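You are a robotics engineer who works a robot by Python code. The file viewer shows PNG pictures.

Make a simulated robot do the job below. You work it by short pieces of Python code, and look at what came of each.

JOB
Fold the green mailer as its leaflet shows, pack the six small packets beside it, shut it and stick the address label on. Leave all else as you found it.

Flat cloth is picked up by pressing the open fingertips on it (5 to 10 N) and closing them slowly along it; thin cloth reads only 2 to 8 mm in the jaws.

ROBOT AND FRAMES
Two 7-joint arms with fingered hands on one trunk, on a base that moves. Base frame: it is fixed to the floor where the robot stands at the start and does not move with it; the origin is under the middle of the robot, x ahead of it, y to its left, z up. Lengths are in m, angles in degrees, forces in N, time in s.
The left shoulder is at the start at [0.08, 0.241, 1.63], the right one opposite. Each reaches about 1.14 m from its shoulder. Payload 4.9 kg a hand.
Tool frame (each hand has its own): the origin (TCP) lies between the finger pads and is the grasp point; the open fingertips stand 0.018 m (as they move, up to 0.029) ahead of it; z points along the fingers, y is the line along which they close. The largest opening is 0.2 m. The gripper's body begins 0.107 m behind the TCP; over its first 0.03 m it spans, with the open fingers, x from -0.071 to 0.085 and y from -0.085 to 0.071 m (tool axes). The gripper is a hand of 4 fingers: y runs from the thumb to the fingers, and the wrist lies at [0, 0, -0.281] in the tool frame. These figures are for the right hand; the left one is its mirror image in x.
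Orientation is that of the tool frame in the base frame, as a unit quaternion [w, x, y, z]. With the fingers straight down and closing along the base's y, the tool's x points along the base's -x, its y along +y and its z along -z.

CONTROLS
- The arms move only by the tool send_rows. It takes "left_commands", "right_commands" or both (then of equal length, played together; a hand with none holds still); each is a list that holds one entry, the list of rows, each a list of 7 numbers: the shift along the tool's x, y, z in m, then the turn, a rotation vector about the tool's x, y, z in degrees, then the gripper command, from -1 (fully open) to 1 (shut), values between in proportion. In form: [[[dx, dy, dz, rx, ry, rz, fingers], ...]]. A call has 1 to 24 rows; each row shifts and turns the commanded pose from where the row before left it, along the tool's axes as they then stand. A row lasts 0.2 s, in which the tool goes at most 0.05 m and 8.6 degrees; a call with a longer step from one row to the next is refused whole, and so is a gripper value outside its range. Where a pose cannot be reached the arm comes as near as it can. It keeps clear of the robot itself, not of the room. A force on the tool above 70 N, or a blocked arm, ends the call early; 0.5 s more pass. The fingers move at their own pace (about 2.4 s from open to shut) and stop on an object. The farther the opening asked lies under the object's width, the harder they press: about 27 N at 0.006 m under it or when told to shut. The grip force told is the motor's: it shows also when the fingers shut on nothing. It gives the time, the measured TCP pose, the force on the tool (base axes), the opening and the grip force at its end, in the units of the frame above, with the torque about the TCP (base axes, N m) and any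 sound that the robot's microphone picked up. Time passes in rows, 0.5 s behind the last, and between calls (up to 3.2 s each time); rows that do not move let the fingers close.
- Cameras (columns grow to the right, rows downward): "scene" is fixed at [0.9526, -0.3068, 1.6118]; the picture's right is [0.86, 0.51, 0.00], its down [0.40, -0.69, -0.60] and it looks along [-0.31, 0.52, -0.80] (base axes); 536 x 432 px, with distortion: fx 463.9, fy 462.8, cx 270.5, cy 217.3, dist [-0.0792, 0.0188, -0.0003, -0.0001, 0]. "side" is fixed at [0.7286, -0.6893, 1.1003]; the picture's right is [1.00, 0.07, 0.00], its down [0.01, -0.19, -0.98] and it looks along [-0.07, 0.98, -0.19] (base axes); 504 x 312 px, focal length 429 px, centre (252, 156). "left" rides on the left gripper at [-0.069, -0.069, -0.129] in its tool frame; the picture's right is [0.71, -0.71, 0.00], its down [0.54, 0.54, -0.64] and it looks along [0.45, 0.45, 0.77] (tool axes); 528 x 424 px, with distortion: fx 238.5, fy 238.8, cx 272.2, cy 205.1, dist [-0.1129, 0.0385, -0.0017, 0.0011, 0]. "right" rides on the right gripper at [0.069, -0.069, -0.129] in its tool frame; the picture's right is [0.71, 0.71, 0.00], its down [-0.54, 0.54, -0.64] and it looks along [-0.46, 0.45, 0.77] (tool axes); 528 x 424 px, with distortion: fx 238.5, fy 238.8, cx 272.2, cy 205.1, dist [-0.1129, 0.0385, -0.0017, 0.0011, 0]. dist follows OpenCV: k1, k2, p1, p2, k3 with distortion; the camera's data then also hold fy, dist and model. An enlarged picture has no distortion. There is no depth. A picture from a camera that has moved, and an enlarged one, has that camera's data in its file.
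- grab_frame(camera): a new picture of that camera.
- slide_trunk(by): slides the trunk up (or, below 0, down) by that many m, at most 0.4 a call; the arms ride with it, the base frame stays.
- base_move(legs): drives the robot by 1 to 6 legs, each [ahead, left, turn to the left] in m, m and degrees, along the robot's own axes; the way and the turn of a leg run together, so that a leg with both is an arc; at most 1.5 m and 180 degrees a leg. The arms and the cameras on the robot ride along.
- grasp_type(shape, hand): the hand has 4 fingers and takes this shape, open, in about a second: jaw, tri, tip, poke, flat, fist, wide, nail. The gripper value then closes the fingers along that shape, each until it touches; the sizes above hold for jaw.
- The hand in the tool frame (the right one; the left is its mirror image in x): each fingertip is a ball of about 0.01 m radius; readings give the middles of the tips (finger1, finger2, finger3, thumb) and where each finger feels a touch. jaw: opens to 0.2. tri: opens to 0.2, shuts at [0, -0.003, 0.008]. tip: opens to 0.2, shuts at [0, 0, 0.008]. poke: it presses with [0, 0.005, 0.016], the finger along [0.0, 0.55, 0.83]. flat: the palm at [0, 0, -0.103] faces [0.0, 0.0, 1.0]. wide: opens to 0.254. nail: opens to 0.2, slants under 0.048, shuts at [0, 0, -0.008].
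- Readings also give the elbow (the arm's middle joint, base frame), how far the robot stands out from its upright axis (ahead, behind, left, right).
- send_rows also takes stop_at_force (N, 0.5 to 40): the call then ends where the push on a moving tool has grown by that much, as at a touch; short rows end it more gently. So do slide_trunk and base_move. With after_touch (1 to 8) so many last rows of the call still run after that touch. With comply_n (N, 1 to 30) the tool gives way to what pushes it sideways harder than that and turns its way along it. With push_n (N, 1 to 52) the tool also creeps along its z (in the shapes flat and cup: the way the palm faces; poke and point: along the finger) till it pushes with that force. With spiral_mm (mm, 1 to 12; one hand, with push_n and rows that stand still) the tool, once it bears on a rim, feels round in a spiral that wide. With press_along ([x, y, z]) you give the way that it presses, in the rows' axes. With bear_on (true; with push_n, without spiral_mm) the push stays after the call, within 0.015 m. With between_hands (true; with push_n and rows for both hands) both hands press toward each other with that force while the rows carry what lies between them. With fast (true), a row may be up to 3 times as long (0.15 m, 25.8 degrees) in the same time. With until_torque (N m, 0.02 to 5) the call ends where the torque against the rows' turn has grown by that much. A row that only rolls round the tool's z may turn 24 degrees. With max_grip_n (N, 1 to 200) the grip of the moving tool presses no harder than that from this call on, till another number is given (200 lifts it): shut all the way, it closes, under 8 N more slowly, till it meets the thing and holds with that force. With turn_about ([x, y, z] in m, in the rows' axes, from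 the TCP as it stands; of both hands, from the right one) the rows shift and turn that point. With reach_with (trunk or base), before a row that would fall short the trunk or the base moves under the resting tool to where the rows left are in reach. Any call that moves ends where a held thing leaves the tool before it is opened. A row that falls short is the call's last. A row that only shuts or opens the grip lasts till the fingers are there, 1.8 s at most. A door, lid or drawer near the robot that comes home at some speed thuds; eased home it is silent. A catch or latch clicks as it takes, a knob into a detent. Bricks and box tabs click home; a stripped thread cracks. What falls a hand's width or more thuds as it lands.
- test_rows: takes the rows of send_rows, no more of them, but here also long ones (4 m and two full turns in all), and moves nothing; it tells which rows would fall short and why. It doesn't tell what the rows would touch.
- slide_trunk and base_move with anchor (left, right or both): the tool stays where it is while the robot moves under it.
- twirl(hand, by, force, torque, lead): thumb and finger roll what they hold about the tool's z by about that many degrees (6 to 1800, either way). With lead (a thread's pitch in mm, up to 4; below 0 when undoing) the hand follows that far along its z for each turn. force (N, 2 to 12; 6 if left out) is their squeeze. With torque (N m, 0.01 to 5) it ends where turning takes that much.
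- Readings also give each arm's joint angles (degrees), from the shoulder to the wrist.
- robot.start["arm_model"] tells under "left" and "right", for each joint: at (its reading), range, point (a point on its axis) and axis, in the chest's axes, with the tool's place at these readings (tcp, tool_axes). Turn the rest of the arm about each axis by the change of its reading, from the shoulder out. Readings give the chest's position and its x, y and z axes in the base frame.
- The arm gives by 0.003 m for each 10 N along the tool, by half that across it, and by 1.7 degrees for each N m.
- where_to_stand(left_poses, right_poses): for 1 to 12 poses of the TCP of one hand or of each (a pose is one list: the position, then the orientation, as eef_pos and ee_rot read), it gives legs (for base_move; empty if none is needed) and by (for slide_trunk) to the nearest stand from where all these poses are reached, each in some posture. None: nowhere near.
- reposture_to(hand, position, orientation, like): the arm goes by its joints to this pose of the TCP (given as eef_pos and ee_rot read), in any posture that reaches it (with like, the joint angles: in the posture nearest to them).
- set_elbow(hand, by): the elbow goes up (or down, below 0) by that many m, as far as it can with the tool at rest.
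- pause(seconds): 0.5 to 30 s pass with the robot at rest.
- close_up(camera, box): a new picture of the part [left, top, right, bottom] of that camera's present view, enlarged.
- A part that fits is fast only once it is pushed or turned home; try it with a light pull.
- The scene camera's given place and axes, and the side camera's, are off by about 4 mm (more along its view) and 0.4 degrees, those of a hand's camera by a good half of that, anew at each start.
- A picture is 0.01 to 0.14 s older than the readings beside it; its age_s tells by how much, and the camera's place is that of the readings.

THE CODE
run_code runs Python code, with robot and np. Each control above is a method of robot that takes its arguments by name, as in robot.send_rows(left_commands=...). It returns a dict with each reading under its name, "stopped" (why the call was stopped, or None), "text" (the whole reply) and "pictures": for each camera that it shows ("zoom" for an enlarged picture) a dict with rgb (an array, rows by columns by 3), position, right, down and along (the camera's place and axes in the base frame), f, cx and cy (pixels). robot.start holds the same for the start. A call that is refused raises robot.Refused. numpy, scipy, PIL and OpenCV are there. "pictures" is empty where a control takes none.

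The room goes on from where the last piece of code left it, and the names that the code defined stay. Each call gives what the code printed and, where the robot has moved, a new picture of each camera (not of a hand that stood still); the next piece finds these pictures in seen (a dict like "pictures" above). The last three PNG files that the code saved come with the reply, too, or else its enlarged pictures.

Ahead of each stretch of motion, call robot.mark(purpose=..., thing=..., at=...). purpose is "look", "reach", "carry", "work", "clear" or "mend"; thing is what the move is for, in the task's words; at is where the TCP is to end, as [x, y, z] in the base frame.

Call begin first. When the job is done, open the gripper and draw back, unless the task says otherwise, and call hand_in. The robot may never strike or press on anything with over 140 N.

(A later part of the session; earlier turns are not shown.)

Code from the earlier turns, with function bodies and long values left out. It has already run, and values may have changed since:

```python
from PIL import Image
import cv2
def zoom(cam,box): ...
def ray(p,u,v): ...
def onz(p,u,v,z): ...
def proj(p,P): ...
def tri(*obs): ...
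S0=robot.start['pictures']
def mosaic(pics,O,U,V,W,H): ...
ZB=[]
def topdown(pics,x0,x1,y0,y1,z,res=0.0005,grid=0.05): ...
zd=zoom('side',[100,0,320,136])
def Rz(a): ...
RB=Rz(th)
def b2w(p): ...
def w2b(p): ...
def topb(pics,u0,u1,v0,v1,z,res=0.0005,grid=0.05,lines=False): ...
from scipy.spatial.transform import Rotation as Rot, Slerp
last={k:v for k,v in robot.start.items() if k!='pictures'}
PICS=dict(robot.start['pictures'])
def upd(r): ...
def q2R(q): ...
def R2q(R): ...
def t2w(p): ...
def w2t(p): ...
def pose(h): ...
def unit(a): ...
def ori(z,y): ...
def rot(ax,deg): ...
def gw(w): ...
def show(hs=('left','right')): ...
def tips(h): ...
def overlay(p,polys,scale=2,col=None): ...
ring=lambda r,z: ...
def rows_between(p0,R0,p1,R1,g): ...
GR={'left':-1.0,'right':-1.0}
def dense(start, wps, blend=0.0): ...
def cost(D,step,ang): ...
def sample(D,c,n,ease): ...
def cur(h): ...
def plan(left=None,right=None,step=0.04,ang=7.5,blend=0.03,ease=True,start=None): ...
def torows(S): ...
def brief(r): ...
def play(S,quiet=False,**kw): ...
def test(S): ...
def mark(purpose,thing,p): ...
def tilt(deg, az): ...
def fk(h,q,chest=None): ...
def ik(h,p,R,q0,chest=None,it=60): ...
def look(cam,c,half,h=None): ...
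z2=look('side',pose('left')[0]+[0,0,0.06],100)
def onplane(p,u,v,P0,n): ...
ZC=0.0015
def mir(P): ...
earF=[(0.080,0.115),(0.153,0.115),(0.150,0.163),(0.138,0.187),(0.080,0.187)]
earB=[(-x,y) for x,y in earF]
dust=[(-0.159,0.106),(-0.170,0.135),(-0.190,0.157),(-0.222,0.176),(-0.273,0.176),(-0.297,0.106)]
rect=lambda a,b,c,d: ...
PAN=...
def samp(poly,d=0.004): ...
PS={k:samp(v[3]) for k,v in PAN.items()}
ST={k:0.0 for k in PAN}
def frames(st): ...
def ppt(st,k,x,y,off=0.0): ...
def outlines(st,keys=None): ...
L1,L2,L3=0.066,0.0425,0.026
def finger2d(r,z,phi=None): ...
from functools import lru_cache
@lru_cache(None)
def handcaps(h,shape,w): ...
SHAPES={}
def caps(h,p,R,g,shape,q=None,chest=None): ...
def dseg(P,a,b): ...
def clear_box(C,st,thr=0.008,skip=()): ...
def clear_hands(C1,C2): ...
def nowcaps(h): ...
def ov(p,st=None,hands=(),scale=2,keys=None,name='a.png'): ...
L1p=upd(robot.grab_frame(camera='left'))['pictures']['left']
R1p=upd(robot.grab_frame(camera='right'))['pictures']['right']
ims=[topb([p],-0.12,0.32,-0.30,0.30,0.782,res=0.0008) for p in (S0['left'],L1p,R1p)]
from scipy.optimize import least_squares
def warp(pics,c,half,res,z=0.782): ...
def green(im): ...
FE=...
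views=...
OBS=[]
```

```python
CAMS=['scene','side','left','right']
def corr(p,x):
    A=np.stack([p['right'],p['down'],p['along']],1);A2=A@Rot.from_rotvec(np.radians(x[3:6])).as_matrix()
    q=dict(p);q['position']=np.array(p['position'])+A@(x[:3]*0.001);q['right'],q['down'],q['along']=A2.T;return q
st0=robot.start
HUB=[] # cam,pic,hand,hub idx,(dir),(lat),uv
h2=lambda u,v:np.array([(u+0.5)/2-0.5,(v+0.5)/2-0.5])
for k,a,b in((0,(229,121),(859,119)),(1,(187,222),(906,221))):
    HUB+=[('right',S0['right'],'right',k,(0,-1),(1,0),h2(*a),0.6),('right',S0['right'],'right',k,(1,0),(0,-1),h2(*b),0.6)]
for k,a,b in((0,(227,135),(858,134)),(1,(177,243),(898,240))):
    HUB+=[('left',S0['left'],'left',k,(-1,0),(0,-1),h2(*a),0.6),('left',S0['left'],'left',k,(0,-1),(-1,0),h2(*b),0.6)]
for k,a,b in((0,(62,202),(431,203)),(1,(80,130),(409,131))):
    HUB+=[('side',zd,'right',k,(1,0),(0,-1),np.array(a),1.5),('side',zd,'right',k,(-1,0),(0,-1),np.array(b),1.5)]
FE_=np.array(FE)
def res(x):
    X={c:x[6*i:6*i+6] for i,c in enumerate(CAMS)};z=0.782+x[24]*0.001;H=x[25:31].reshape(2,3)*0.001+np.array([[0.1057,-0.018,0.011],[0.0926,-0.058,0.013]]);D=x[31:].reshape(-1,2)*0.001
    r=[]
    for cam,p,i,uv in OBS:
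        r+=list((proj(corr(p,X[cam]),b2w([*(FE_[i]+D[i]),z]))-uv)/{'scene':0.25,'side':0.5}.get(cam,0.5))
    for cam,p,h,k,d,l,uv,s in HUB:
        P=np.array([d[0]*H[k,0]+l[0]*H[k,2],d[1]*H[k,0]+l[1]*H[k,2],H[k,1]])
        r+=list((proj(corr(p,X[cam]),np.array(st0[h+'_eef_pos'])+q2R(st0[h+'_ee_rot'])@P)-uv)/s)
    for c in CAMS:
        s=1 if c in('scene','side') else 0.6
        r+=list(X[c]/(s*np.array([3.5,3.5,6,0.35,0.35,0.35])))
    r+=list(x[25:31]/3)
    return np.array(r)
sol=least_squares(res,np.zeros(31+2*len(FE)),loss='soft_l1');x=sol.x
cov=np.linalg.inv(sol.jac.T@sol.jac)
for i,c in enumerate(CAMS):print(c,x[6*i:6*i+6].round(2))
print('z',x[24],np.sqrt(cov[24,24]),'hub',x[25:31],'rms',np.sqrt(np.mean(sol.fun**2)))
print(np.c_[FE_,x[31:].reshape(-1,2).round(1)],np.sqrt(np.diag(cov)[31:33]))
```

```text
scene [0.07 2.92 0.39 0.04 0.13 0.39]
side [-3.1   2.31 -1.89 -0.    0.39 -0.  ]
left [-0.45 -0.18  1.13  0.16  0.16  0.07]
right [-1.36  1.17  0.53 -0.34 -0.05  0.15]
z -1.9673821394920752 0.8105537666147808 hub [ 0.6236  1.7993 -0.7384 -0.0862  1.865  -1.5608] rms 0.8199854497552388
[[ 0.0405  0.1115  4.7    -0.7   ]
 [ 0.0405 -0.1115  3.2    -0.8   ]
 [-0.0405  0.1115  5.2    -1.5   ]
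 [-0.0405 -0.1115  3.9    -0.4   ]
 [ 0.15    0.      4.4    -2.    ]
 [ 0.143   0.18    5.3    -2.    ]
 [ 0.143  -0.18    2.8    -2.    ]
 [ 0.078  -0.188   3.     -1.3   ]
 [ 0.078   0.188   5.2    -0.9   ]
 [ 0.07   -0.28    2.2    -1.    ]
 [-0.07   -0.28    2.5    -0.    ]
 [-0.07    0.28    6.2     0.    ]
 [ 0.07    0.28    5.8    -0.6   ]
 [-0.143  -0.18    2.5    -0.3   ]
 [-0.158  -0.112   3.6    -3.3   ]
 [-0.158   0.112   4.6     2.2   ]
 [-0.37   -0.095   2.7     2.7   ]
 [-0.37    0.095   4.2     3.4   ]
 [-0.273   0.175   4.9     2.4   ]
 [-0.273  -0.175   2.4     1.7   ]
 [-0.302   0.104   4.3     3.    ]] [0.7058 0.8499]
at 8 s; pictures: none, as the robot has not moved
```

```python
CX={c:x[6*i:6*i+6].copy() for i,c in enumerate(CAMS)}
def fix(cam,p):
    if p.get('fixed'):return p
    q=dict(p);q['fixed']=True
    if 'dist' in p or cam=='side' and abs(p['f']-428.6)<1 or True:
        A=np.stack([p['right'],p['down'],p['along']],1);xx=CX[cam];A2=A@Rot.from_rotvec(np.radians(xx[3:6])).as_matrix()
        q['position']=np.array(p['position'])+A@(xx[:3]*0.001);q['right'],q['down'],q['along']=A2.T
    return q
def zoom(cam,box): return fix(cam,robot.close_up(camera=cam,box=box)['pictures']['zoom'])
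def grab(cam):
    p=fix(cam,robot.grab_frame(camera=cam)['pictures'][cam]);PICS[cam]=p;return p
def upd(r):
    for k,v in r.items():
        if k=='pictures': PICS.update({c:fix(c,p) for c,p in v.items() if c in CX})
        else: last[k]=v
    return r
def look(cam,c,half):
    p=grab(cam)
    u,v=proj(p,t2w(c));H,W=p['rgb'].shape[:2];hh=half*H/W
    u=np.clip(u,half,W-half);v=np.clip(v,hh,H-hh)
    return zoom(cam,[int(u-half),int(v-hh),int(u+half),int(v+hh)])
print({k:ZB[0][k] for k in('right','along')},S0['scene']['along'])
ZBf=[fix('scene',p) for p in ZB]
BO=b2w([0.0042,-0.0009,0]);RB=Rz(np.radians(19.8-0.38));ZT=0.777;TO=np.array([BO[0],BO[1],ZT]);RT=RB.copy()
im=topb(ZBf,-0.4,0.2,-0.3,0.3,0.780)
for P in outlines(ST):
    Q=w2t(P);cv2.polylines(im,[np.round(np.c_[(Q[:,0]+0.4)/0.0005,(0.3-Q[:,1])/0.0005]).astype(np.int32)],False,(255,0,0),1)
Image.fromarray(im).save('a.png')
show()
def at_tip(T,R,loc): return np.array(T,float)-R@np.array(loc,float)
WN=0.04
f2n=[0,WN/2+0.01,-0.008]
RH=ori(tilt(42,-135),[0,0,1])@rot([0,0,1],45)
pH=at_tip([-0.03,-0.035,0.013],RH,[-0.0225,-0.0225,0.008])
print('holder',pH,pH+RH@[0,-0.045,0.008],pH+RH@[-0.045,0,0.008])
qR,e=ik('right',pH,RH,last['right_joint angles']);CH=caps('right',pH,RH,gw(0.07),'jaw',qR)
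qL=last['left_joint angles']
def arc(thd,r,off,v): 
    t=np.radians(thd);return np.array([0.077+r*np.cos(t)+off*np.sin(t),v,ZC+r*np.sin(t)-off*np.cos(t)])
for thd,r_,tl in[(10,0.08,6),(20,0.075,6),(30,0.07,6),(45,0.066,6),(60,0.064,4),(90,0.064,0),(110,0.064,0),(125,0.064,0)]:
    R=ori(tilt(tl,0),[1,0,0]);p=at_tip(arc(thd,r_,0.0115,0.03),R,f2n);qL,e=ik('left',p,R,qL);C=caps('left',p,R,gw(WN),'nail',qL)
    print(thd,round(e,4),clear_box(C,{**ST,'front':thd}),clear_hands(C,CH),clear_box(CH,{**ST,'front':thd}))
```

```text
{'right': array([0.8622, 0.5065, 0.    ]), 'along': array([-0.3062,  0.5212, -0.7966])} [-0.3062  0.5212 -0.7966]
left p [0.153  0.0506 0.0842] z [-0.26 -0.   -0.97] y [ 0.97  0.01 -0.26] F [ 0.7 -0.1  0.3] w 0.0367 gf 0.1 nail
   q [28.7, 41.6, -5.5, 53.4, 2.2, -109.4, -4.5] elbow [-0.193  0.012  0.368]
right p [-0.0561 -0.0384  0.1041] z [ 0.45  0.46 -0.77] y [ 0.88 -0.11  0.45] F [ 0.2 -0.6 -0.2] w 0.07 gf 0.0 jaw
   q [-48.3, 18.1, -5.9, 86.0, 9.2, -64.5, 33.5] elbow [-0.525 -0.403  0.264]
holder [-0.0171 -0.0221  0.0402] [-0.0525 -0.0125  0.013 ] [-0.0075 -0.0575  0.013 ]
10 0.0 {'thm:base': 5, 'thd:base': 3, 'f1m:front': 5, 'f1d:front': -10, 'f1t:front': -11, 'f2d:front': -1, 'f2t:front': 0, 'thm:front': 5, 'thd:front': -7, 'tht:front': -6, 'f3m:eFL': 5, 'f3d:eFL': -10, 'f3t:eFL': -10, 'f1d:eFR': -10, 'f1t:eFR': -11, 'f1d:table': 2, 'f1t:table': 1, 'f2m:table': -4, 'f2d:table': -8, 'f2t:table': -6, 'f3d:table': 2, 'f3t:table': 1, 'thm:table': 8, 'thd:table': -1, 'tht:table': 0} (20, 'cam/f2p') {'f3m:base': 1, 'f3d:base': -2, 'f3t:base': 0, 'thm:base': 1, 'thd:base': -2, 'tht:base': 0, 'thm:back': 1, 'thd:back': 1, 'f3m:table': 4, 'f3d:table': 1, 'f3t:table': 3, 'thm:table': 4, 'thd:table': 1, 'tht:table': 3}
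20 0.0 {'f1d:front': -6, 'f1t:front': -6, 'f2d:front': -2, 'f2t:front': 0, 'thd:front': 4, 'tht:front': 3, 'f3d:eFL': -6, 'f3t:eFL': -6, 'f1d:eFR': -6, 'f1t:eFR': -6, 'f2d:table': 5, 'f2t:table': 6} (23, 'cam/f2p') {'f3m:base': 1, 'f3d:base': -2, 'f3t:base': 0, 'thm:base': 1, 'thd:base': -2, 'tht:base': 0, 'thm:back': 1, 'thd:back': 1, 'f3m:table': 4, 'f3d:table': 1, 'f3t:table': 3, 'thm:table': 4, 'thd:table': 1, 'tht:table': 3}
30 0.0 {'f1d:front': -2, 'f1t:front': -2, 'f2d:front': -1, 'f2t:front': 0, 'f3d:eFL': -2, 'f3t:eFL': -2, 'f1d:eFR': -2, 'f1t:eFR': -2} (27, 'cam/f2p') {'f3m:base': 1, 'f3d:base': -2, 'f3t:base': 0, 'thm:base': 1, 'thd:base': -2, 'tht:base': 0, 'thm:back': 1, 'thd:back': 1, 'f3m:table': 4, 'f3d:table': 1, 'f3t:table': 3, 'thm:table': 4, 'thd:table': 1, 'tht:table': 3}
45 0.0 {'f1d:front': 2, 'f1t:front': 3, 'f2d:front': 0, 'f2t:front': 0, 'f3d:eFL': 2, 'f3t:eFL': 3, 'f1d:eFR': 2, 'f1t:eFR': 3} (31, 'thp/f1d') {'f3m:base': 1, 'f3d:base': -2, 'f3t:base': 0, 'thm:base': 1, 'thd:base': -2, 'tht:base': 0, 'thm:back': 1, 'thd:back': 1, 'f3m:table': 4, 'f3d:table': 1, 'f3t:table': 3, 'thm:table': 4, 'thd:table': 1, 'tht:table': 3}
60 0.0 {'f1d:front': 5, 'f1t:front': 6, 'f2d:front': 0, 'f2t:front': 0, 'f3d:eFL': 5, 'f3t:eFL': 6, 'f1d:eFR': 5, 'f1t:eFR': 6} (21, 'thp/f1m') {'f3m:base': 1, 'f3d:base': -2, 'f3t:base': 0, 'thm:base': 1, 'thd:base': -2, 'tht:base': 0, 'thm:back': 1, 'thd:back': 1, 'f3m:table': 4, 'f3d:table': 1, 'f3t:table': 3, 'thm:table': 4, 'thd:table': 1, 'tht:table': 3}
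90 0.0001 {'f1m:front': 7, 'f1d:front': 5, 'f1t:front': 7, 'f2d:front': 1, 'f2t:front': 0, 'f3d:eFL': 5, 'f3t:eFL': 7, 'f1d:eFR': 5, 'f1t:eFR': 7} (-5, 'thp/f1m') {'f3m:base': 1, 'f3d:base': -2, 'f3t:base': 0, 'thm:base': 1, 'thd:base': -2, 'tht:base': 0, 'thm:back': 1, 'thd:back': 1, 'f3m:table': 4, 'f3d:table': 1, 'f3t:table': 3, 'thm:table': 4, 'thd:table': 1, 'tht:table': 3}
110 0.0 {'f1m:front': 6, 'f1d:front': 0, 'f1t:front': 4, 'f2d:front': 1, 'f2t:front': 0, 'f3d:eFL': 4, 'f3t:eFL': 7, 'f1d:eFR': 1, 'f1t:eFR': 4} (-21, 'thp/f1m') {'f3m:base': 1, 'f3d:base': -2, 'f3t:base': 0, 'thm:base': 1, 'thd:base': -2, 'tht:base': 0, 'f2m:front': 1, 'f2d:front': 2, 'thm:back': 1, 'thd:back': 1, 'f3m:table': 4, 'f3d:table': 1, 'f3t:table': 3, 'thm:table': 4, 'thd:table': 1, 'tht:table': 3}
125 0.0 {'f1d:front': -1, 'f1t:front': 1, 'f2d:front': 1, 'f2t:front': 0, 'f3d:eFL': 5, 'f3t:eFL': 8, 'f1d:eFR': 0, 'f1t:eFR': 2} (-26, 'f1p/f2p') {'f3m:base': 1, 'f3d:base': -2, 'f3t:base': 0, 'thm:base': 1, 'thd:base': -2, 'tht:base': 0, 'f2m:front': -1, 'f2d:front': -12, 'f2t:front': -2, 'thm:back': 1, 'thd:back': 1, 'f3m:table': 4, 'f3d:table': 1, 'f3t:table': 3, 'thm:table': 4, 'thd:table': 1, 'tht:table': 3}
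at 8 s; pictures: a.png
```

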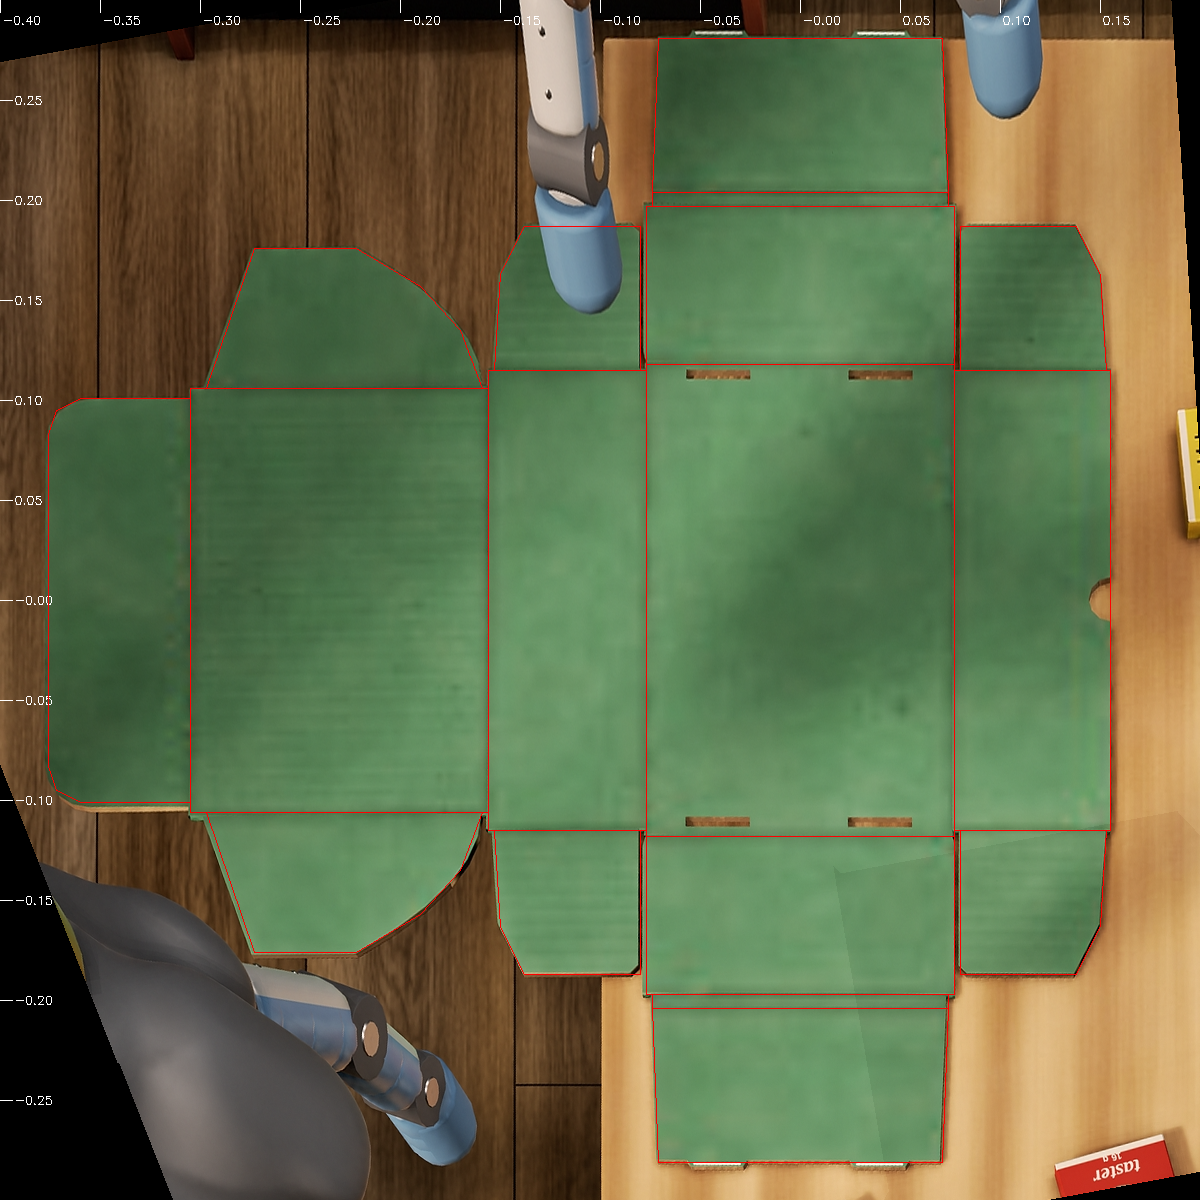

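```python
WN=0.042;f2n=[0,WN/2+0.01,-0.008];VN=0.021
def nailpose(thd,v=VN):
    t=np.radians(thd)
    E=np.array([0.077+0.078*np.cos(t),v,ZC+0.078*np.sin(t)])
    if thd<=65:
        ph=np.radians(np.interp(thd,[0,10,25,40,65],[55,45,20,0,-25]));T=E+0.0108*np.array([np.cos(ph),0,np.sin(ph)])
    else: T=arc(thd,np.interp(thd,[65,90],[0.078,0.068]),0.0112,v)
    R=ori(tilt(np.interp(thd,[0,25,60,100],[6,12,12,8]),0),[1,0,0])
    return at_tip(T,R,f2n),R
for hu,hv,tl,az in[(-0.035,-0.04,45,-120),(-0.035,-0.05,45,-110),(-0.04,-0.05,48,-120)]:
    RH=ori(tilt(tl,az),[0,0,1])@rot([0,0,1],45);pH=at_tip([hu,hv,0.013],RH,[-0.005,-0.005,0.008])
    qR,e=ik('right',pH,RH,last['right_joint angles']);CH=caps('right',pH,RH,1,'jaw',qR);print(hu,hv,tl,az,clear_box(CH,{**ST,'front':125}))
    qL=last['left_joint angles']
    for thd in[0,10,25,40,65,90,110,125]:
        p,R=nailpose(thd);qL,e=ik('left',p,R,qL);C=caps('left',p,R,gw(WN),'nail',qL)
        print(' ',thd,round(e,4),clear_hands(C,CH),clear_box(C,{**ST,'front':thd},0.004) if hv==-0.04 else '')
```

```text
-0.035 -0.04 45 -120 {'f3m:base': 0, 'f3d:base': -2, 'f3t:base': 0, 'thm:base': 0, 'thd:base': -2, 'tht:base': 0, 'thm:back': 4, 'thd:back': 6, 'f3m:table': 3, 'f3d:table': 1, 'f3t:table': 3, 'thm:table': 3, 'thd:table': 1, 'tht:table': 3}
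  0 0.0 (69, 'thp/f2m') {'f2d:front': -1, 'f2t:front': -1, 'thd:front': 3, 'tht:front': 4, 'f2m:table': 3, 'f2d:table': -1, 'f2t:table': 0}
  10 0.0 (75, 'thp/f2m') {'f2d:front': -1, 'f2t:front': -1}
  25 0.0 (81, 'thp/f2p') {'f2d:front': 0, 'f2t:front': -2}
  40 0.0 (78, 'thp/f2p') {'f2d:front': 0, 'f2t:front': -2}
  65 0.0 (68, 'thm/f2m') {'f2d:front': -1, 'f2t:front': -2}
  90 0.0 (52, 'f1m/f2p') {'f2d:front': 0, 'f2t:front': -1}
  110 0.0001 (29, 'f1m/f2p') {'f1d:front': 4, 'f2d:front': 0, 'f2t:front': -1}
  125 0.0002 (12, 'f1m/f2p') {'f2d:front': 0, 'f2t:front': -1}
-0.035 -0.05 45 -110 {'f3m:base': 0, 'f3d:base': -2, 'f3t:base': 0, 'thm:base': 0, 'thd:base': -2, 'tht:base': 0, 'thm:back': 6, 'thd:back': 7, 'f3m:table': 3, 'f3d:table': 1, 'f3t:table': 3, 'thm:table': 3, 'thd:table': 1, 'tht:table': 3}
  0 0.0 (68, 'cam/f2p') 
  10 0.0 (78, 'thp/f2m') 
  25 0.0 (82, 'thp/f2p') 
  40 0.0 (80, 'thp/f2p') 
  65 0.0 (72, 'thm/f2m') 
  90 0.0 (45, 'f1m/f2p') 
  110 0.0001 (21, 'f1m/f2p') 
  125 0.0002 (4, 'f1m/f2p') 
-0.04 -0.05 48 -120 {'f3m:base': -1, 'f3d:base': -2, 'f3t:base': 0, 'thm:base': -1, 'thd:base': -2, 'tht:base': 0, 'thm:back': 1, 'thd:back': 2, 'f3m:table': 2, 'f3d:table': 1, 'f3t:table': 3, 'thm:table': 2, 'thd:table': 1, 'tht:table': 3}
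  0 0.0 (80, 'cam/f2p') 
  10 0.0 (87, 'thp/f2m') 
  25 0.0 (94, 'thp/f2m') 
  40 0.0 (92, 'thp/f2p') 
  65 0.0 (80, 'thm/f2m') 
  90 0.0 (55, 'f1m/f2p') 
  110 0.0001 (32, 'f1m/f2p') 
  125 0.0002 (15, 'f1m/f2p')
at 8 s; pictures: none, as the robot has not moved
```

```python
RH=ori(tilt(40,-125),[0,0,1])@rot([0,0,1],45);pH=at_tip([-0.035,-0.045,0.014],RH,[-0.005,-0.005,0.008])
RN=ori(tilt(6,0),[1,0,0]);pN=at_tip([0.170,VN,0.022],RN,f2n)
mark('reach','front wall of the green mailer',pN)
r=play(plan(left=[(pN,RN,gw(WN))],right=[(pH+[0,0,0.008],RH,1.0)],step=0.025))
def press(h,n,d=(0,0,-1),rows=3,bear=True,g=None,**kw):
    p,R=pose(h);g=GR[h] if g is None else g
    k=dict(push_n=n,press_along=[float(a) for a in R.T@unit(d)]);
    if bear:k['bear_on']=True
    r=upd(robot.send_rows(**{h+'_commands':[[[0,0,0,0,0,0,g]]*rows]},**k,**kw));GR[h]=g;brief(r);return r
mark('work','base of the green mailer (hold it down)',pH)
r=press('right',16,rows=5)
show();print(tips('right'),tips('left'))
```

```text
t 9.4 stopped: None | right_touch: [-, -, -, [-0.0058, -0.0186, 0.0194]] | left joints allow a turn about the tool's z of: [180.0, -190.0] | right joints allow a turn about the tool's z of: [170.0, -340.0]
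t 10.7 stopped: None | left_mean force: [-0.02, -0.1, -0.1] | right_mean force: [-2.46, -2.96, 10.85] | right_still pressing with: 16 | right joints allow a turn about the tool's z of: [170.0, -340.0]
left p [0.1385 0.02   0.0167] z [-0.11  0.   -0.99] y [ 0.99 -0.   -0.11] F [-0.1  0.6  0.1] w 0.0412 gf 0.1 nail
   q [27.3, 31.8, -5.4, 61.8, 2.4, -99.4, -3.2] elbow [-0.251 -0.003  0.319]
right p [-0.0332 -0.0461  0.026 ] z [ 0.38  0.53 -0.76] y [0.89 0.03 0.46] F [-2.9 -2.1 12. ] w 0.0004 gf 26.6 jaw
   q [-44.2, 21.0, -6.3, 70.7, 20.9, -55.0, 15.3] elbow [-0.498 -0.405  0.269]
[[-0.0311 -0.0317  0.0252]
 [-0.0201 -0.0398  0.0244]
 [-0.0246 -0.0509  0.0174]
 [-0.0351 -0.0433  0.0182]] [[ 0.1391 -0.1237  0.027 ]
 [ 0.1702  0.02    0.0215]
 [ 0.1408  0.1663  0.0311]
 [ 0.11    0.0202  0.0285]]
at 11 s; pictures: scene, right, left, side
```

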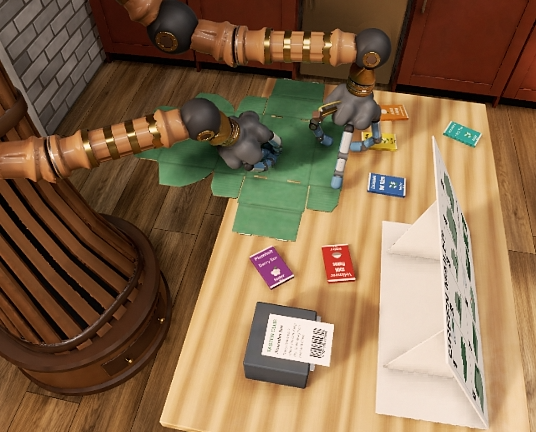

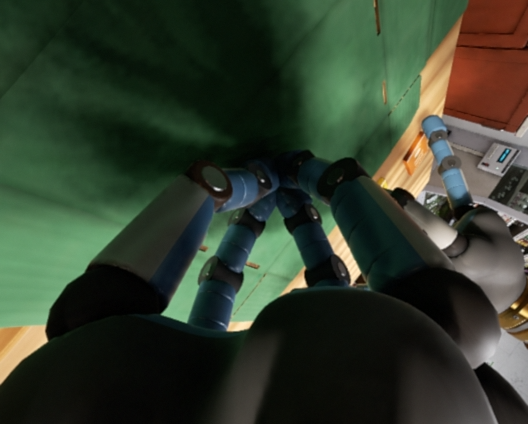

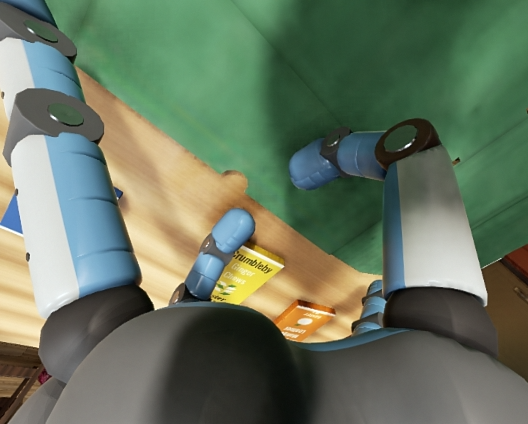

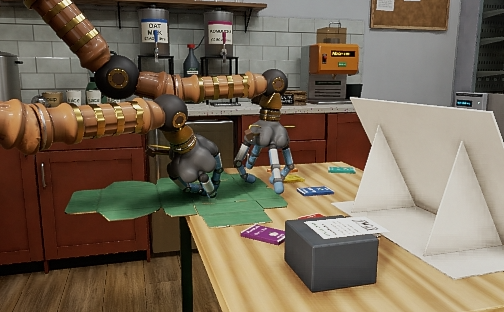

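```python
mark('work','front wall of the green mailer',pN-[0,0,0.01])
r=press('left',3,rows=5,bear=False)
show();print(tips('left'));print([ (k,last[k]) for k in last if 'touch' in k])
z1=look('side',tips('left')[1],42)
z3=look('left',tips('left')[1],44)
```

```text
t 12.0 stopped: None | left_mean force: [0.03, 0.25, -0.28] | right_mean force: [-3.91, -3.99, 15.2] | right_still pressing with: 16 | left joints allow a turn about the tool's z of: [180.0, -190.0]
left p [0.1379 0.0203 0.011 ] z [-0.11  0.   -0.99] y [ 0.99 -0.   -0.11] F [ 0.9 -0.2  0.9] w 0.0412 gf 0.0 nail
   q [27.2, 31.8, -5.4, 60.9, 2.4, -98.6, -3.2] elbow [-0.249 -0.006  0.314]
right p [-0.0332 -0.0459  0.0258] z [ 0.38  0.53 -0.76] y [0.89 0.03 0.46] F [-6.6 -2.1 18. ] w 0.0004 gf 26.7 jaw
   q [-44.2, 21.1, -6.3, 70.6, 20.9, -54.9, 15.2] elbow [-0.497 -0.406  0.273]
[[ 0.1385 -0.1234  0.0213]
 [ 0.1696  0.0203  0.0158]
 [ 0.1401  0.1666  0.0254]
 [ 0.1094  0.0205  0.0228]]
[('right_touch', [None, None, None, [-0.0058, -0.0186, 0.0194]])]
at 12 s; pictures: scene, left, side, 048_zoom.png, 050_zoom.png
```

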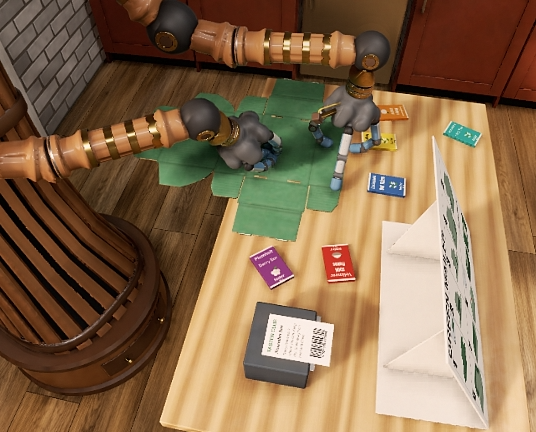

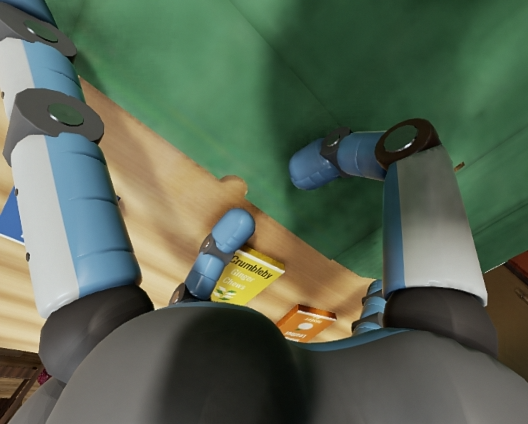

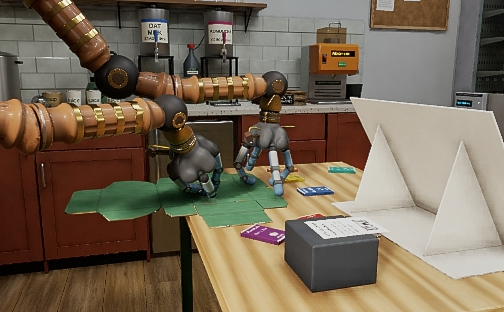

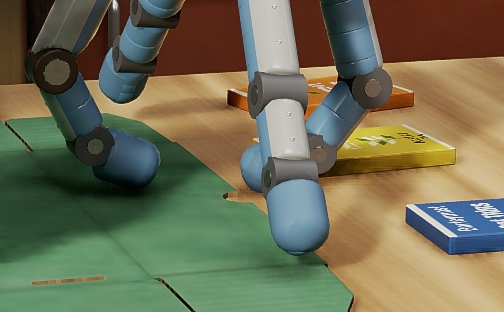

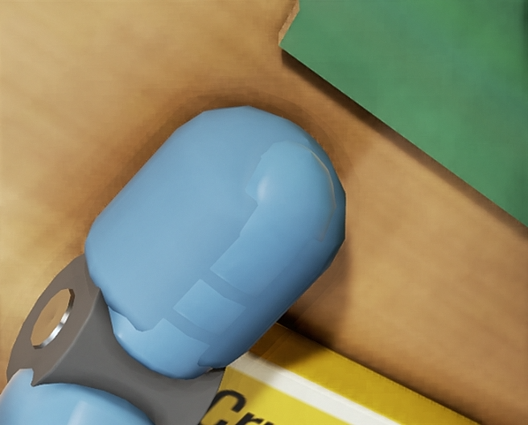

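```python
r=press('left',3,rows=6,bear=False)
show();print(tips('left'));print([ (k,r[k]) for k in r if 'touch' in k])
z1=look('side',tips('left')[1],42)
z3=look('left',tips('left')[1],44)
```

```text
t 13.3 stopped: None | left_mean force: [-0.07, 0.31, 0.56] | left_touch: [-, [-0.0006, 0.0313, 0.0009], -, -] | right_mean force: [-4.2, -4.19, 16.63] | right_still pressing with: 16 | left joints allow a turn about the tool's z of: [180.0, -190.0]
left p [0.1385 0.0199 0.0074] z [-0.1   0.   -0.99] y [ 0.99 -0.   -0.1 ] F [0.8 0.1 3.6] w 0.0414 gf 0.0 nail
   q [27.2, 31.9, -5.4, 60.2, 2.4, -97.8, -3.3] elbow [-0.245 -0.005  0.314]
right p [-0.0331 -0.046   0.0258] z [ 0.38  0.53 -0.76] y [0.89 0.03 0.46] F [-4.7 -2.1 16.6] w 0.0004 gf 27.0 jaw
   q [-44.2, 21.1, -6.3, 70.5, 20.9, -54.8, 15.2] elbow [-0.497 -0.406  0.273]
[[ 0.1391 -0.1238  0.018 ]
 [ 0.1699  0.0198  0.0135]
 [ 0.1407  0.1662  0.0215]
 [ 0.11    0.0201  0.019 ]]
[('left_touch', [None, [-0.0006, 0.0313, 0.0009], None, None])]
at 13 s; pictures: scene, left, side, 054_zoom.png, 056_zoom.png
```

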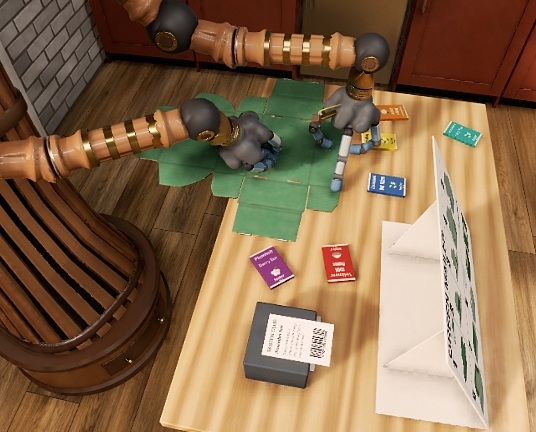

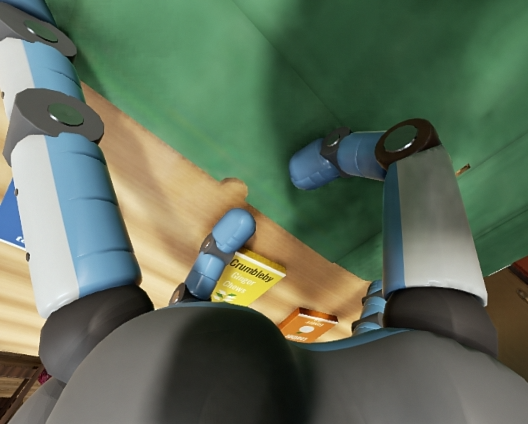

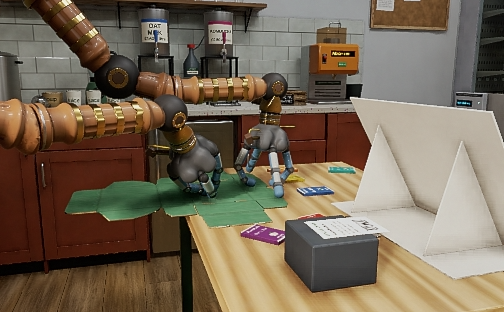

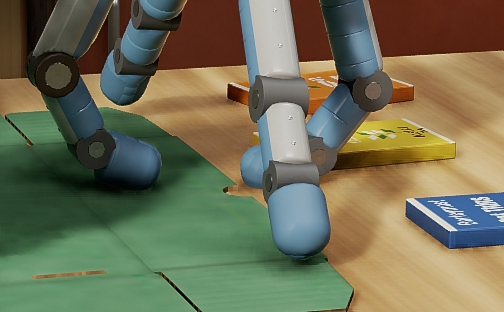

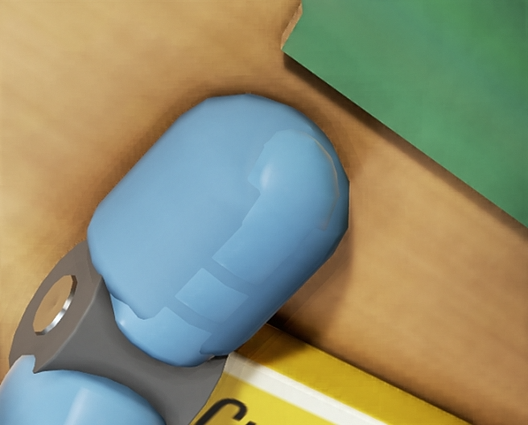

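```python
BO_keep,RB_keep=BO.copy(),RB.copy()
BO=np.array([0.5514,0.448,0.0]);RB=Rz(np.radians(19.8))
def res2(x): return np.r_[res(x),(x[24]-0.9)/0.25]
sol=least_squares(res2,x,loss='soft_l1');x=sol.x
for i,c in enumerate(CAMS):print(c,x[6*i:6*i+6].round(2))
D=x[31:].reshape(-1,2)[:13];Fq=FE_[:13]
Aq=np.zeros((26,3));Aq[0::2,0]=1;Aq[1::2,1]=1;Aq[0::2,2]=-Fq[:,1];Aq[1::2,2]=Fq[:,0]
s_=np.linalg.lstsq(Aq,D.ravel()*0.001,rcond=None)[0];print(x[24],s_,np.degrees(s_[2]),np.sqrt(np.mean(sol.fun**2)))
CX={c:x[6*i:6*i+6].copy() for i,c in enumerate(CAMS)}
BO=b2w([s_[0],s_[1],0]);RB=Rz(np.radians(19.8)+s_[2]);ZT=0.780;TO=np.array([BO[0],BO[1],ZT]);RT=RB.copy()
print(tips('left'))
p,R=pose('left');d=R.T@np.array([-0.002,0,0])
r=upd(robot.send_rows(left_commands=[[[*map(float,d),0,0,0,GR['left']]]*5],push_n=2.5,press_along=[float(a) for a in R.T@[0,0,-1]]));brief(r)
show();print(tips('left'))
z1=look('side',tips('left')[1],42)
z3=look('left',tips('left')[1],44)
```

```text
scene [-0.3   0.89  0.88  0.03  0.14  0.42]
side [-3.41  1.14 -0.63  0.04  0.4   0.02]
left [-0.52  0.53  0.2   0.13  0.19  0.1 ]
right [-1.73  1.81 -0.38 -0.42  0.14  0.22]
0.43271708425546646 [ 0.0039 -0.0009 -0.0072] -0.4124617958241422 0.8934541913073138
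[[ 0.1395 -0.1237  0.015 ]
 [ 0.1702  0.0199  0.0105]
 [ 0.1409  0.1663  0.0185]
 [ 0.1103  0.0202  0.016 ]]
t 14.7 stopped: None | left_touch: [-, [-0.0009, 0.0299, 0.0022], -, -] | right_still pressing with: 16 | left joints allow a turn about the tool's z of: [180.0, -190.0]
left p [0.1302 0.0194 0.0062] z [-0.1   0.   -0.99] y [ 1.   0.  -0.1] F [2.1 0.1 4. ] w 0.0414 gf 0.0 nail
   q [27.4, 30.2, -5.3, 63.1, 2.2, -98.9, -3.4] elbow [-0.261 -0.004  0.304]
right p [-0.0328 -0.046   0.0228] z [ 0.38  0.53 -0.76] y [0.89 0.03 0.46] F [-5.5 -1.8 16.3] w 0.0004 gf 27.5 jaw
   q [-44.2, 21.1, -6.3, 70.5, 20.9, -54.9, 15.2] elbow [-0.497 -0.406  0.27 ]
[[ 0.1313 -0.1243  0.0167]
 [ 0.1621  0.0194  0.0098]
 [ 0.1319  0.1657  0.0204]
 [ 0.1016  0.0195  0.0177]]
at 15 s; pictures: scene, left, side, 060_zoom.png, 062_zoom.png
```

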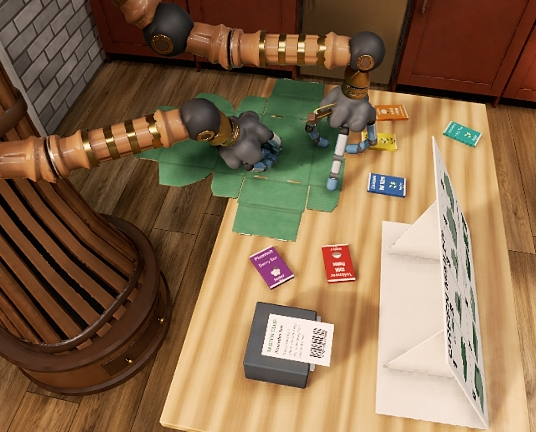

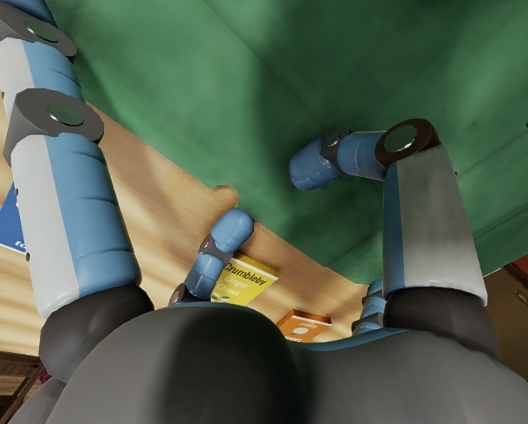

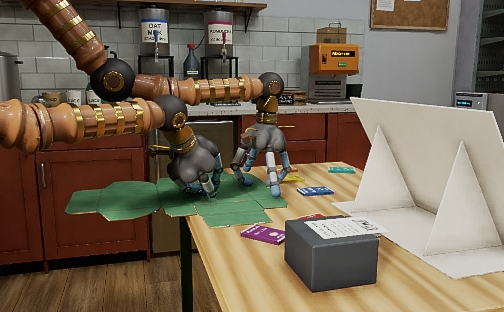

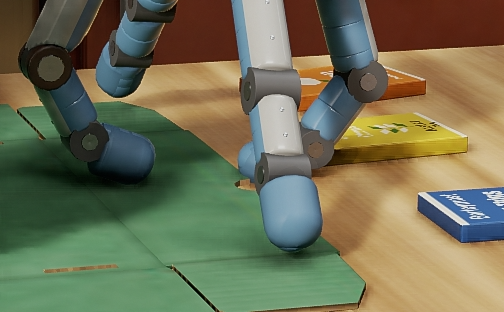

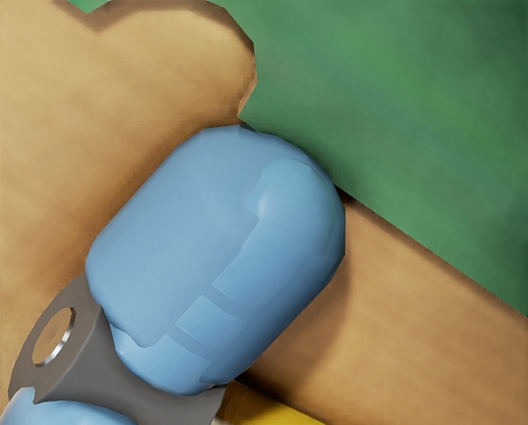

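```python
p,R=pose('left');d=R.T@np.array([-0.001,0,0])
r=upd(robot.send_rows(left_commands=[[[*map(float,d),0,0,0,GR['left']]]*4],push_n=3,press_along=[float(a) for a in R.T@[0,0,-1]]));brief(r)
show();print(tips('left'),last['left_fingertips'],last['left_wrist_torque'])
z1=look('side',tips('left')[1],42)
z3=look('left',tips('left')[1],44)
```

```text
t 16.0 stopped: None | left_touch: [-, [-0.0008, 0.0292, 0.0034], -, -] | right_still pressing with: 16 | left joints allow a turn about the tool's z of: [180.0, -190.0]
left p [0.1265 0.0211 0.0061] z [-0.1  0.  -1. ] y [ 1.   0.  -0.1] F [7.3 0.6 2.4] w 0.0456 gf 0.0 nail
   q [27.5, 29.6, -5.3, 64.4, 2.2, -99.4, -3.4] elbow [-0.261 -0.005  0.299]
right p [-0.0328 -0.046   0.0228] z [ 0.38  0.53 -0.76] y [0.89 0.03 0.46] F [-5.8 -3.2 16.4] w 0.0004 gf 27.1 jaw
   q [-44.2, 21.1, -6.3, 70.6, 20.9, -54.9, 15.3] elbow [-0.497 -0.406  0.27 ]
[[ 0.1275 -0.1226  0.0168]
 [ 0.1609  0.0208  0.0084]
 [ 0.1281  0.1674  0.0201]
 [ 0.0979  0.0211  0.0176]] [[-0.1437, -0.0001, -0.0109], [-0.0003, 0.034, -0.0057], [0.1463, 0.0003, -0.0139], [0.0001, -0.0296, -0.0086]] [0.06, -0.15, 0.02]
at 16 s; pictures: scene, left, side, 066_zoom.png, 068_zoom.png
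```

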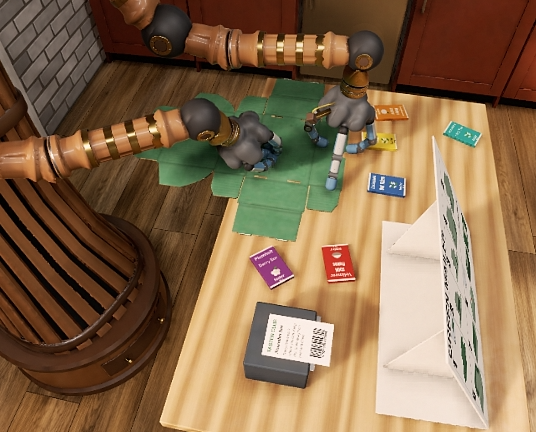

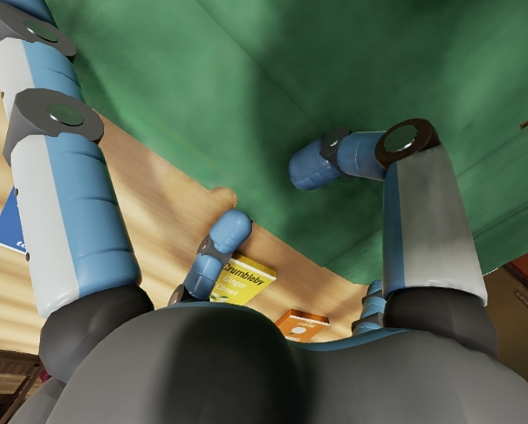

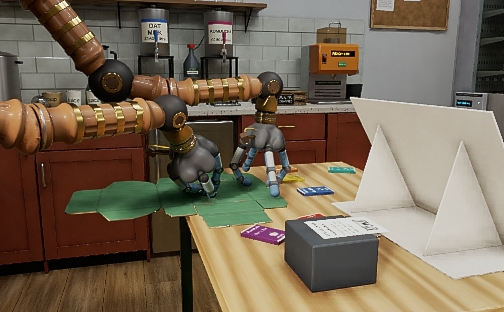

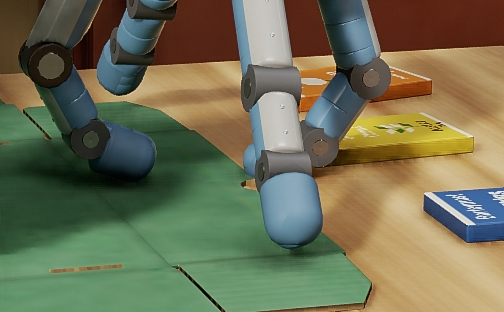

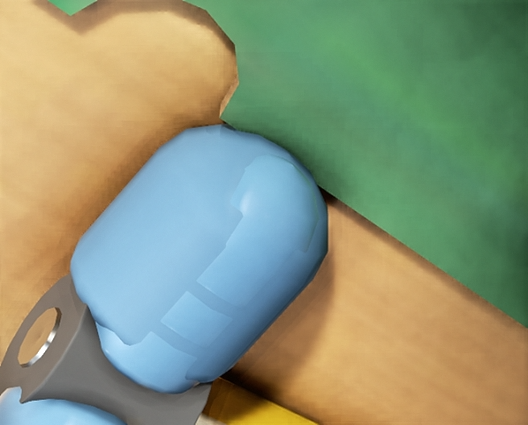

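```python
def rel(h,steps,g=None,**kw):
    # steps: table-frame shifts, no turn
    p,R=pose(h);g=GR[h] if g is None else g
    r=upd(robot.send_rows(**{h+'_commands':[[[*map(float,R.T@np.array(s,float)),0,0,0,g] for s in steps]]},**kw));GR[h]=g;brief(r);return r
r=rel('left',[[-0.001,0,0.0005],[-0.0005,0,0.0015],[-0.0002,0,0.002],[-0.0002,0,0.002],[-0.0003,0,0.003],[-0.0004,0,0.003]])
show();print(tips('left'),last['left_fingertips'],last['left_wrist_torque'])
z1=look('side',tips('left')[1],42)
z3=look('left',tips('left')[1],44)
```

```text
t 18.3 stopped: None | right_still pressing with: 16 | left joints allow a turn about the tool's z of: [180.0, -190.0]
left p [0.1216 0.0205 0.0159] z [-0.11  0.   -0.99] y [ 0.99 -0.   -0.11] F [-0.   0.9  0.3] w 0.041 gf 0.1 nail
   q [27.5, 29.2, -5.3, 66.3, 2.1, -101.4, -3.4] elbow [-0.265 -0.006  0.3  ]
right p [-0.0334 -0.0454  0.0234] z [ 0.37  0.53 -0.76] y [0.89 0.03 0.46] F [-5.  -1.1 15.2] w 0.0004 gf 27.1 jaw
   q [-44.2, 21.1, -6.3, 70.5, 21.0, -54.8, 15.2] elbow [-0.497 -0.406  0.27 ]
[[ 0.123  -0.1241  0.0272]
 [ 0.1524  0.0207  0.0206]
 [ 0.1238  0.1667  0.03  ]
 [ 0.0931  0.0206  0.0276]] [[-0.1445, 0.0005, -0.0118], [0.0003, 0.0301, -0.008], [0.1463, 0.0003, -0.0139], [0.0001, -0.0296, -0.0086]] [-0.01, 0.0, 0.0]
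at 18 s; pictures: scene, left, side, 072_zoom.png, 074_zoom.png
```

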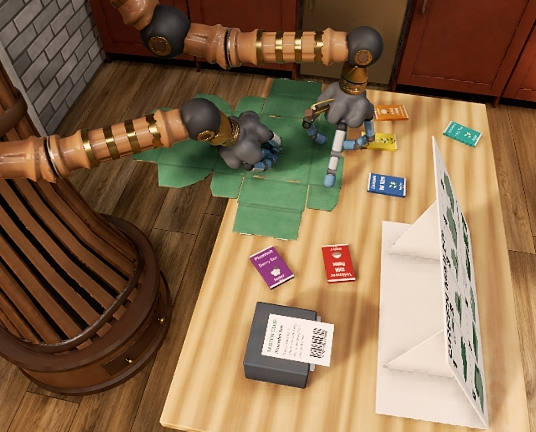

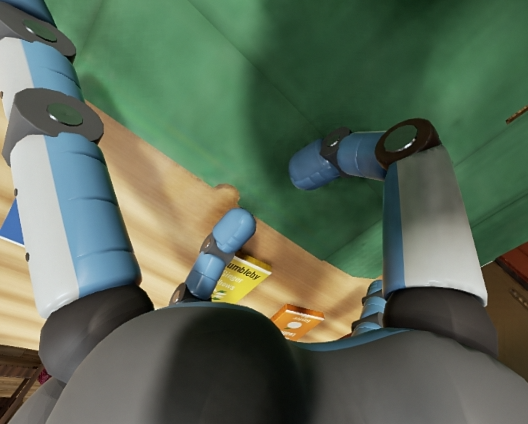

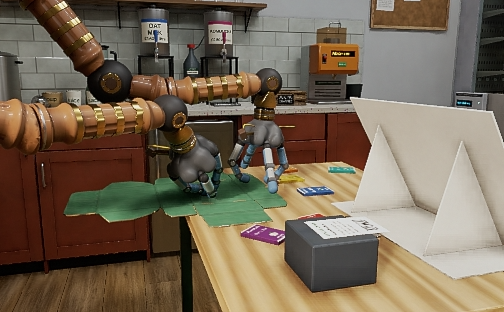

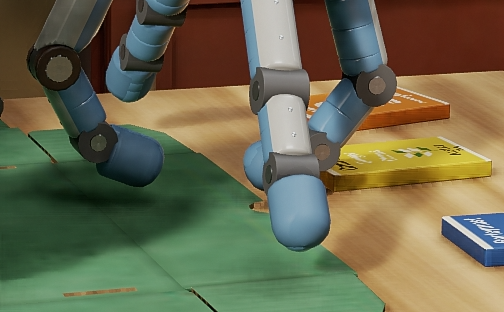

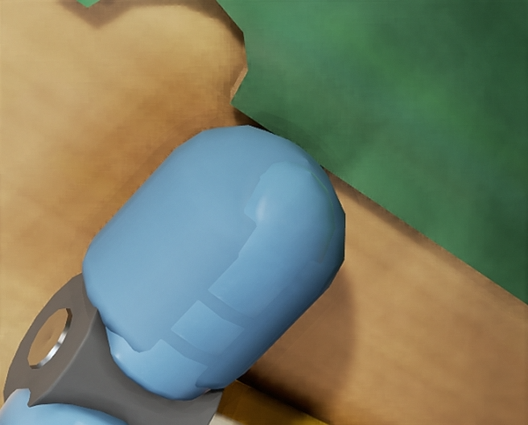

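```python
from scipy.ndimage import map_coordinates, gaussian_filter
EDG={}
for k,v in PAN.items():
    P=np.array(v[3]);pts=[];tg=[]
    for a,b in zip(P,np.roll(P,-1,0)):
        L=np.linalg.norm(b-a);n=int(L/0.006)
        for i in range(n): pts.append(a+(b-a)*(i+0.5)/n);tg.append((b-a)/L)
    EDG[k]=(np.c_[np.array(pts),np.full(len(pts),ZC)],np.c_[np.array(tg),np.zeros(len(pts))])
def visible(st,p,P,own,HC):
    F=frames(st);o=w2t(p['position']);vis=np.ones(len(P),bool);d=P-o;L=np.linalg.norm(d,axis=1)
    for k,v in PAN.items():
        if k==own:continue
        R,t=F[k];ol=R.T@(o-t);dl=d@R;s=(ZC-ol[2])/np.where(np.abs(dl[:,2])<1e-9,1e-9,dl[:,2]);X=ol+s[:,None]*dl;poly=np.array(v[3],np.float32)
        c=(s>0)&((1-s)*L>0.005)&(X[:,0]>poly[:,0].min())&(X[:,0]<poly[:,0].max())&(X[:,1]>poly[:,1].min())&(X[:,1]<poly[:,1].max())
        for i in np.where(c&vis)[0]:
            if cv2.pointPolygonTest(poly,(float(X[i,0]),float(X[i,1])),False)>=0:vis[i]=False
    for n,a,b,r in HC:
        if n=='cam' and min(np.linalg.norm(a-o),np.linalg.norm(b-o))<0.03:continue
        for s in np.linspace(0,1,max(2,int(np.linalg.norm(b-a)/r*2))):
            c=a+s*(b-a)-o;t=d@c/L;e=np.sqrt(np.maximum(c@c-t*t,0));vis&=~((e<r+0.004)&(t>0)&(t<L+0.01))
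    return vis
def fit(st,pics,keys,rng=(8,4,2),panels=None,HC=None,verbose=True):
    st=dict(st);HC=nowcaps('left')+nowcaps('right') if HC is None else HC
    IM=[]
    for p in pics:
        f=p['rgb'].astype(np.float32);IM.append((gaussian_filter(green(p['rgb']),0.7),gaussian_filter(np.log(f.mean(2)+15),0.7)))
    sc=np.array([0.001 if k in('x','y') else 1.0 for k in keys])
    for rg in rng:
        F=frames(st);M=[]
        for p,(G,Lm) in zip(pics,IM):
            H,W=G.shape
            for k in (panels or PAN):
                R,t=F[k];P0,T0=EDG[k];nrm=R[:,2];side=np.sign(nrm@(w2t(p['position'])-(R@P0[0]+t)));P0=P0+[0,0,0.0015*side]
                P=P0@R.T+t;dep=(t2w(P)-p['position'])@p['along'];ok=(dep>0.03)&(np.linalg.norm(t2w(P)-p['position'],axis=1)<1.9*dep)
                uv=proj(p,t2w(P));ok&=(uv[:,0]>4)&(uv[:,0]<W-5)&(uv[:,1]>4)&(uv[:,1]<H-5)
                if not ok.any():continue
                ok[ok]=visible(st,p,P[ok],k,HC)
                if not ok.any():continue
                P0,P,T,uv,dep=P0[ok],P[ok],T0[ok]@R.T,uv[ok],dep[ok];tv=proj(p,t2w(P+0.001*T))-uv;tv/=np.linalg.norm(tv,axis=1)[:,None];nv=np.c_[-tv[:,1],tv[:,0]]
                ppm=p['f']/dep*0.001;m=max(2.5,rg*np.median(ppm));s=np.arange(-m,m+0.01,0.25);X=uv[:,None]+s[None,:,None]*nv[:,None]
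                g=np.abs(np.gradient(map_coordinates(G,[X[...,1],X[...,0]],order=1,mode='nearest'),axis=1))*4+0.5*np.abs(np.gradient(map_coordinates(Lm,[X[...,1],X[...,0]],order=1,mode='nearest'),axis=1))*4
                gm=map_coordinates(G,[X[...,1],X[...,0]],order=1,mode='nearest').max(1)
                j=(g*np.exp(-0.5*(s/m)**2)).argmax(1);q=(g[np.arange(len(j)),j]>0.06)&(gm>0.6)&(j>0)&(j<len(s)-1)
                if q.any():M.append((p,k,P0[q],X[np.arange(len(j)),j][q],nv[q],np.maximum(ppm[q],1.0)))
        x0=np.array([st[k] for k in keys])/sc
        def rs(x):
            F=frames({**st,**dict(zip(keys,x*sc))})
            return np.concatenate([((proj(p,t2w(P0@F[k][0].T+F[k][1]))-X)*nv).sum(1)/w for p,k,P0,X,nv,w in M]+[(x-x0)*0.05])
        so=least_squares(rs,x0,loss='cauchy',f_scale=max(0.7,rg/4),diff_step=None);st.update(zip(keys,map(float,so.x*sc)))
    if verbose:print({k:round(st[k]*(1000 if k in('x','y') else 1),1) for k in keys},'n',len(so.fun),'med',np.median(np.abs(so.fun)).round(2))
    return st
zs=look('scene',[-0.06,0,0.03],125)
ST=fit(ST,[zs,grab('left'),grab('side')],['x','y','yaw'],rng=(20,12,8,4,2))
ST=fit(ST,[zs,PICS['left'],PICS['side']],['x','y','yaw','front'],rng=(4,2))
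ov(zs);ov(PICS['left'],name='b.png')
```

```text
{'x': -3.7, 'y': 0.5, 'yaw': 0.9} n 832 med 0.48
{'x': -3.8, 'y': 0.2, 'yaw': 0.9, 'front': 2.2} n 829 med 0.49
at 18 s; pictures: a.png, b.png
```

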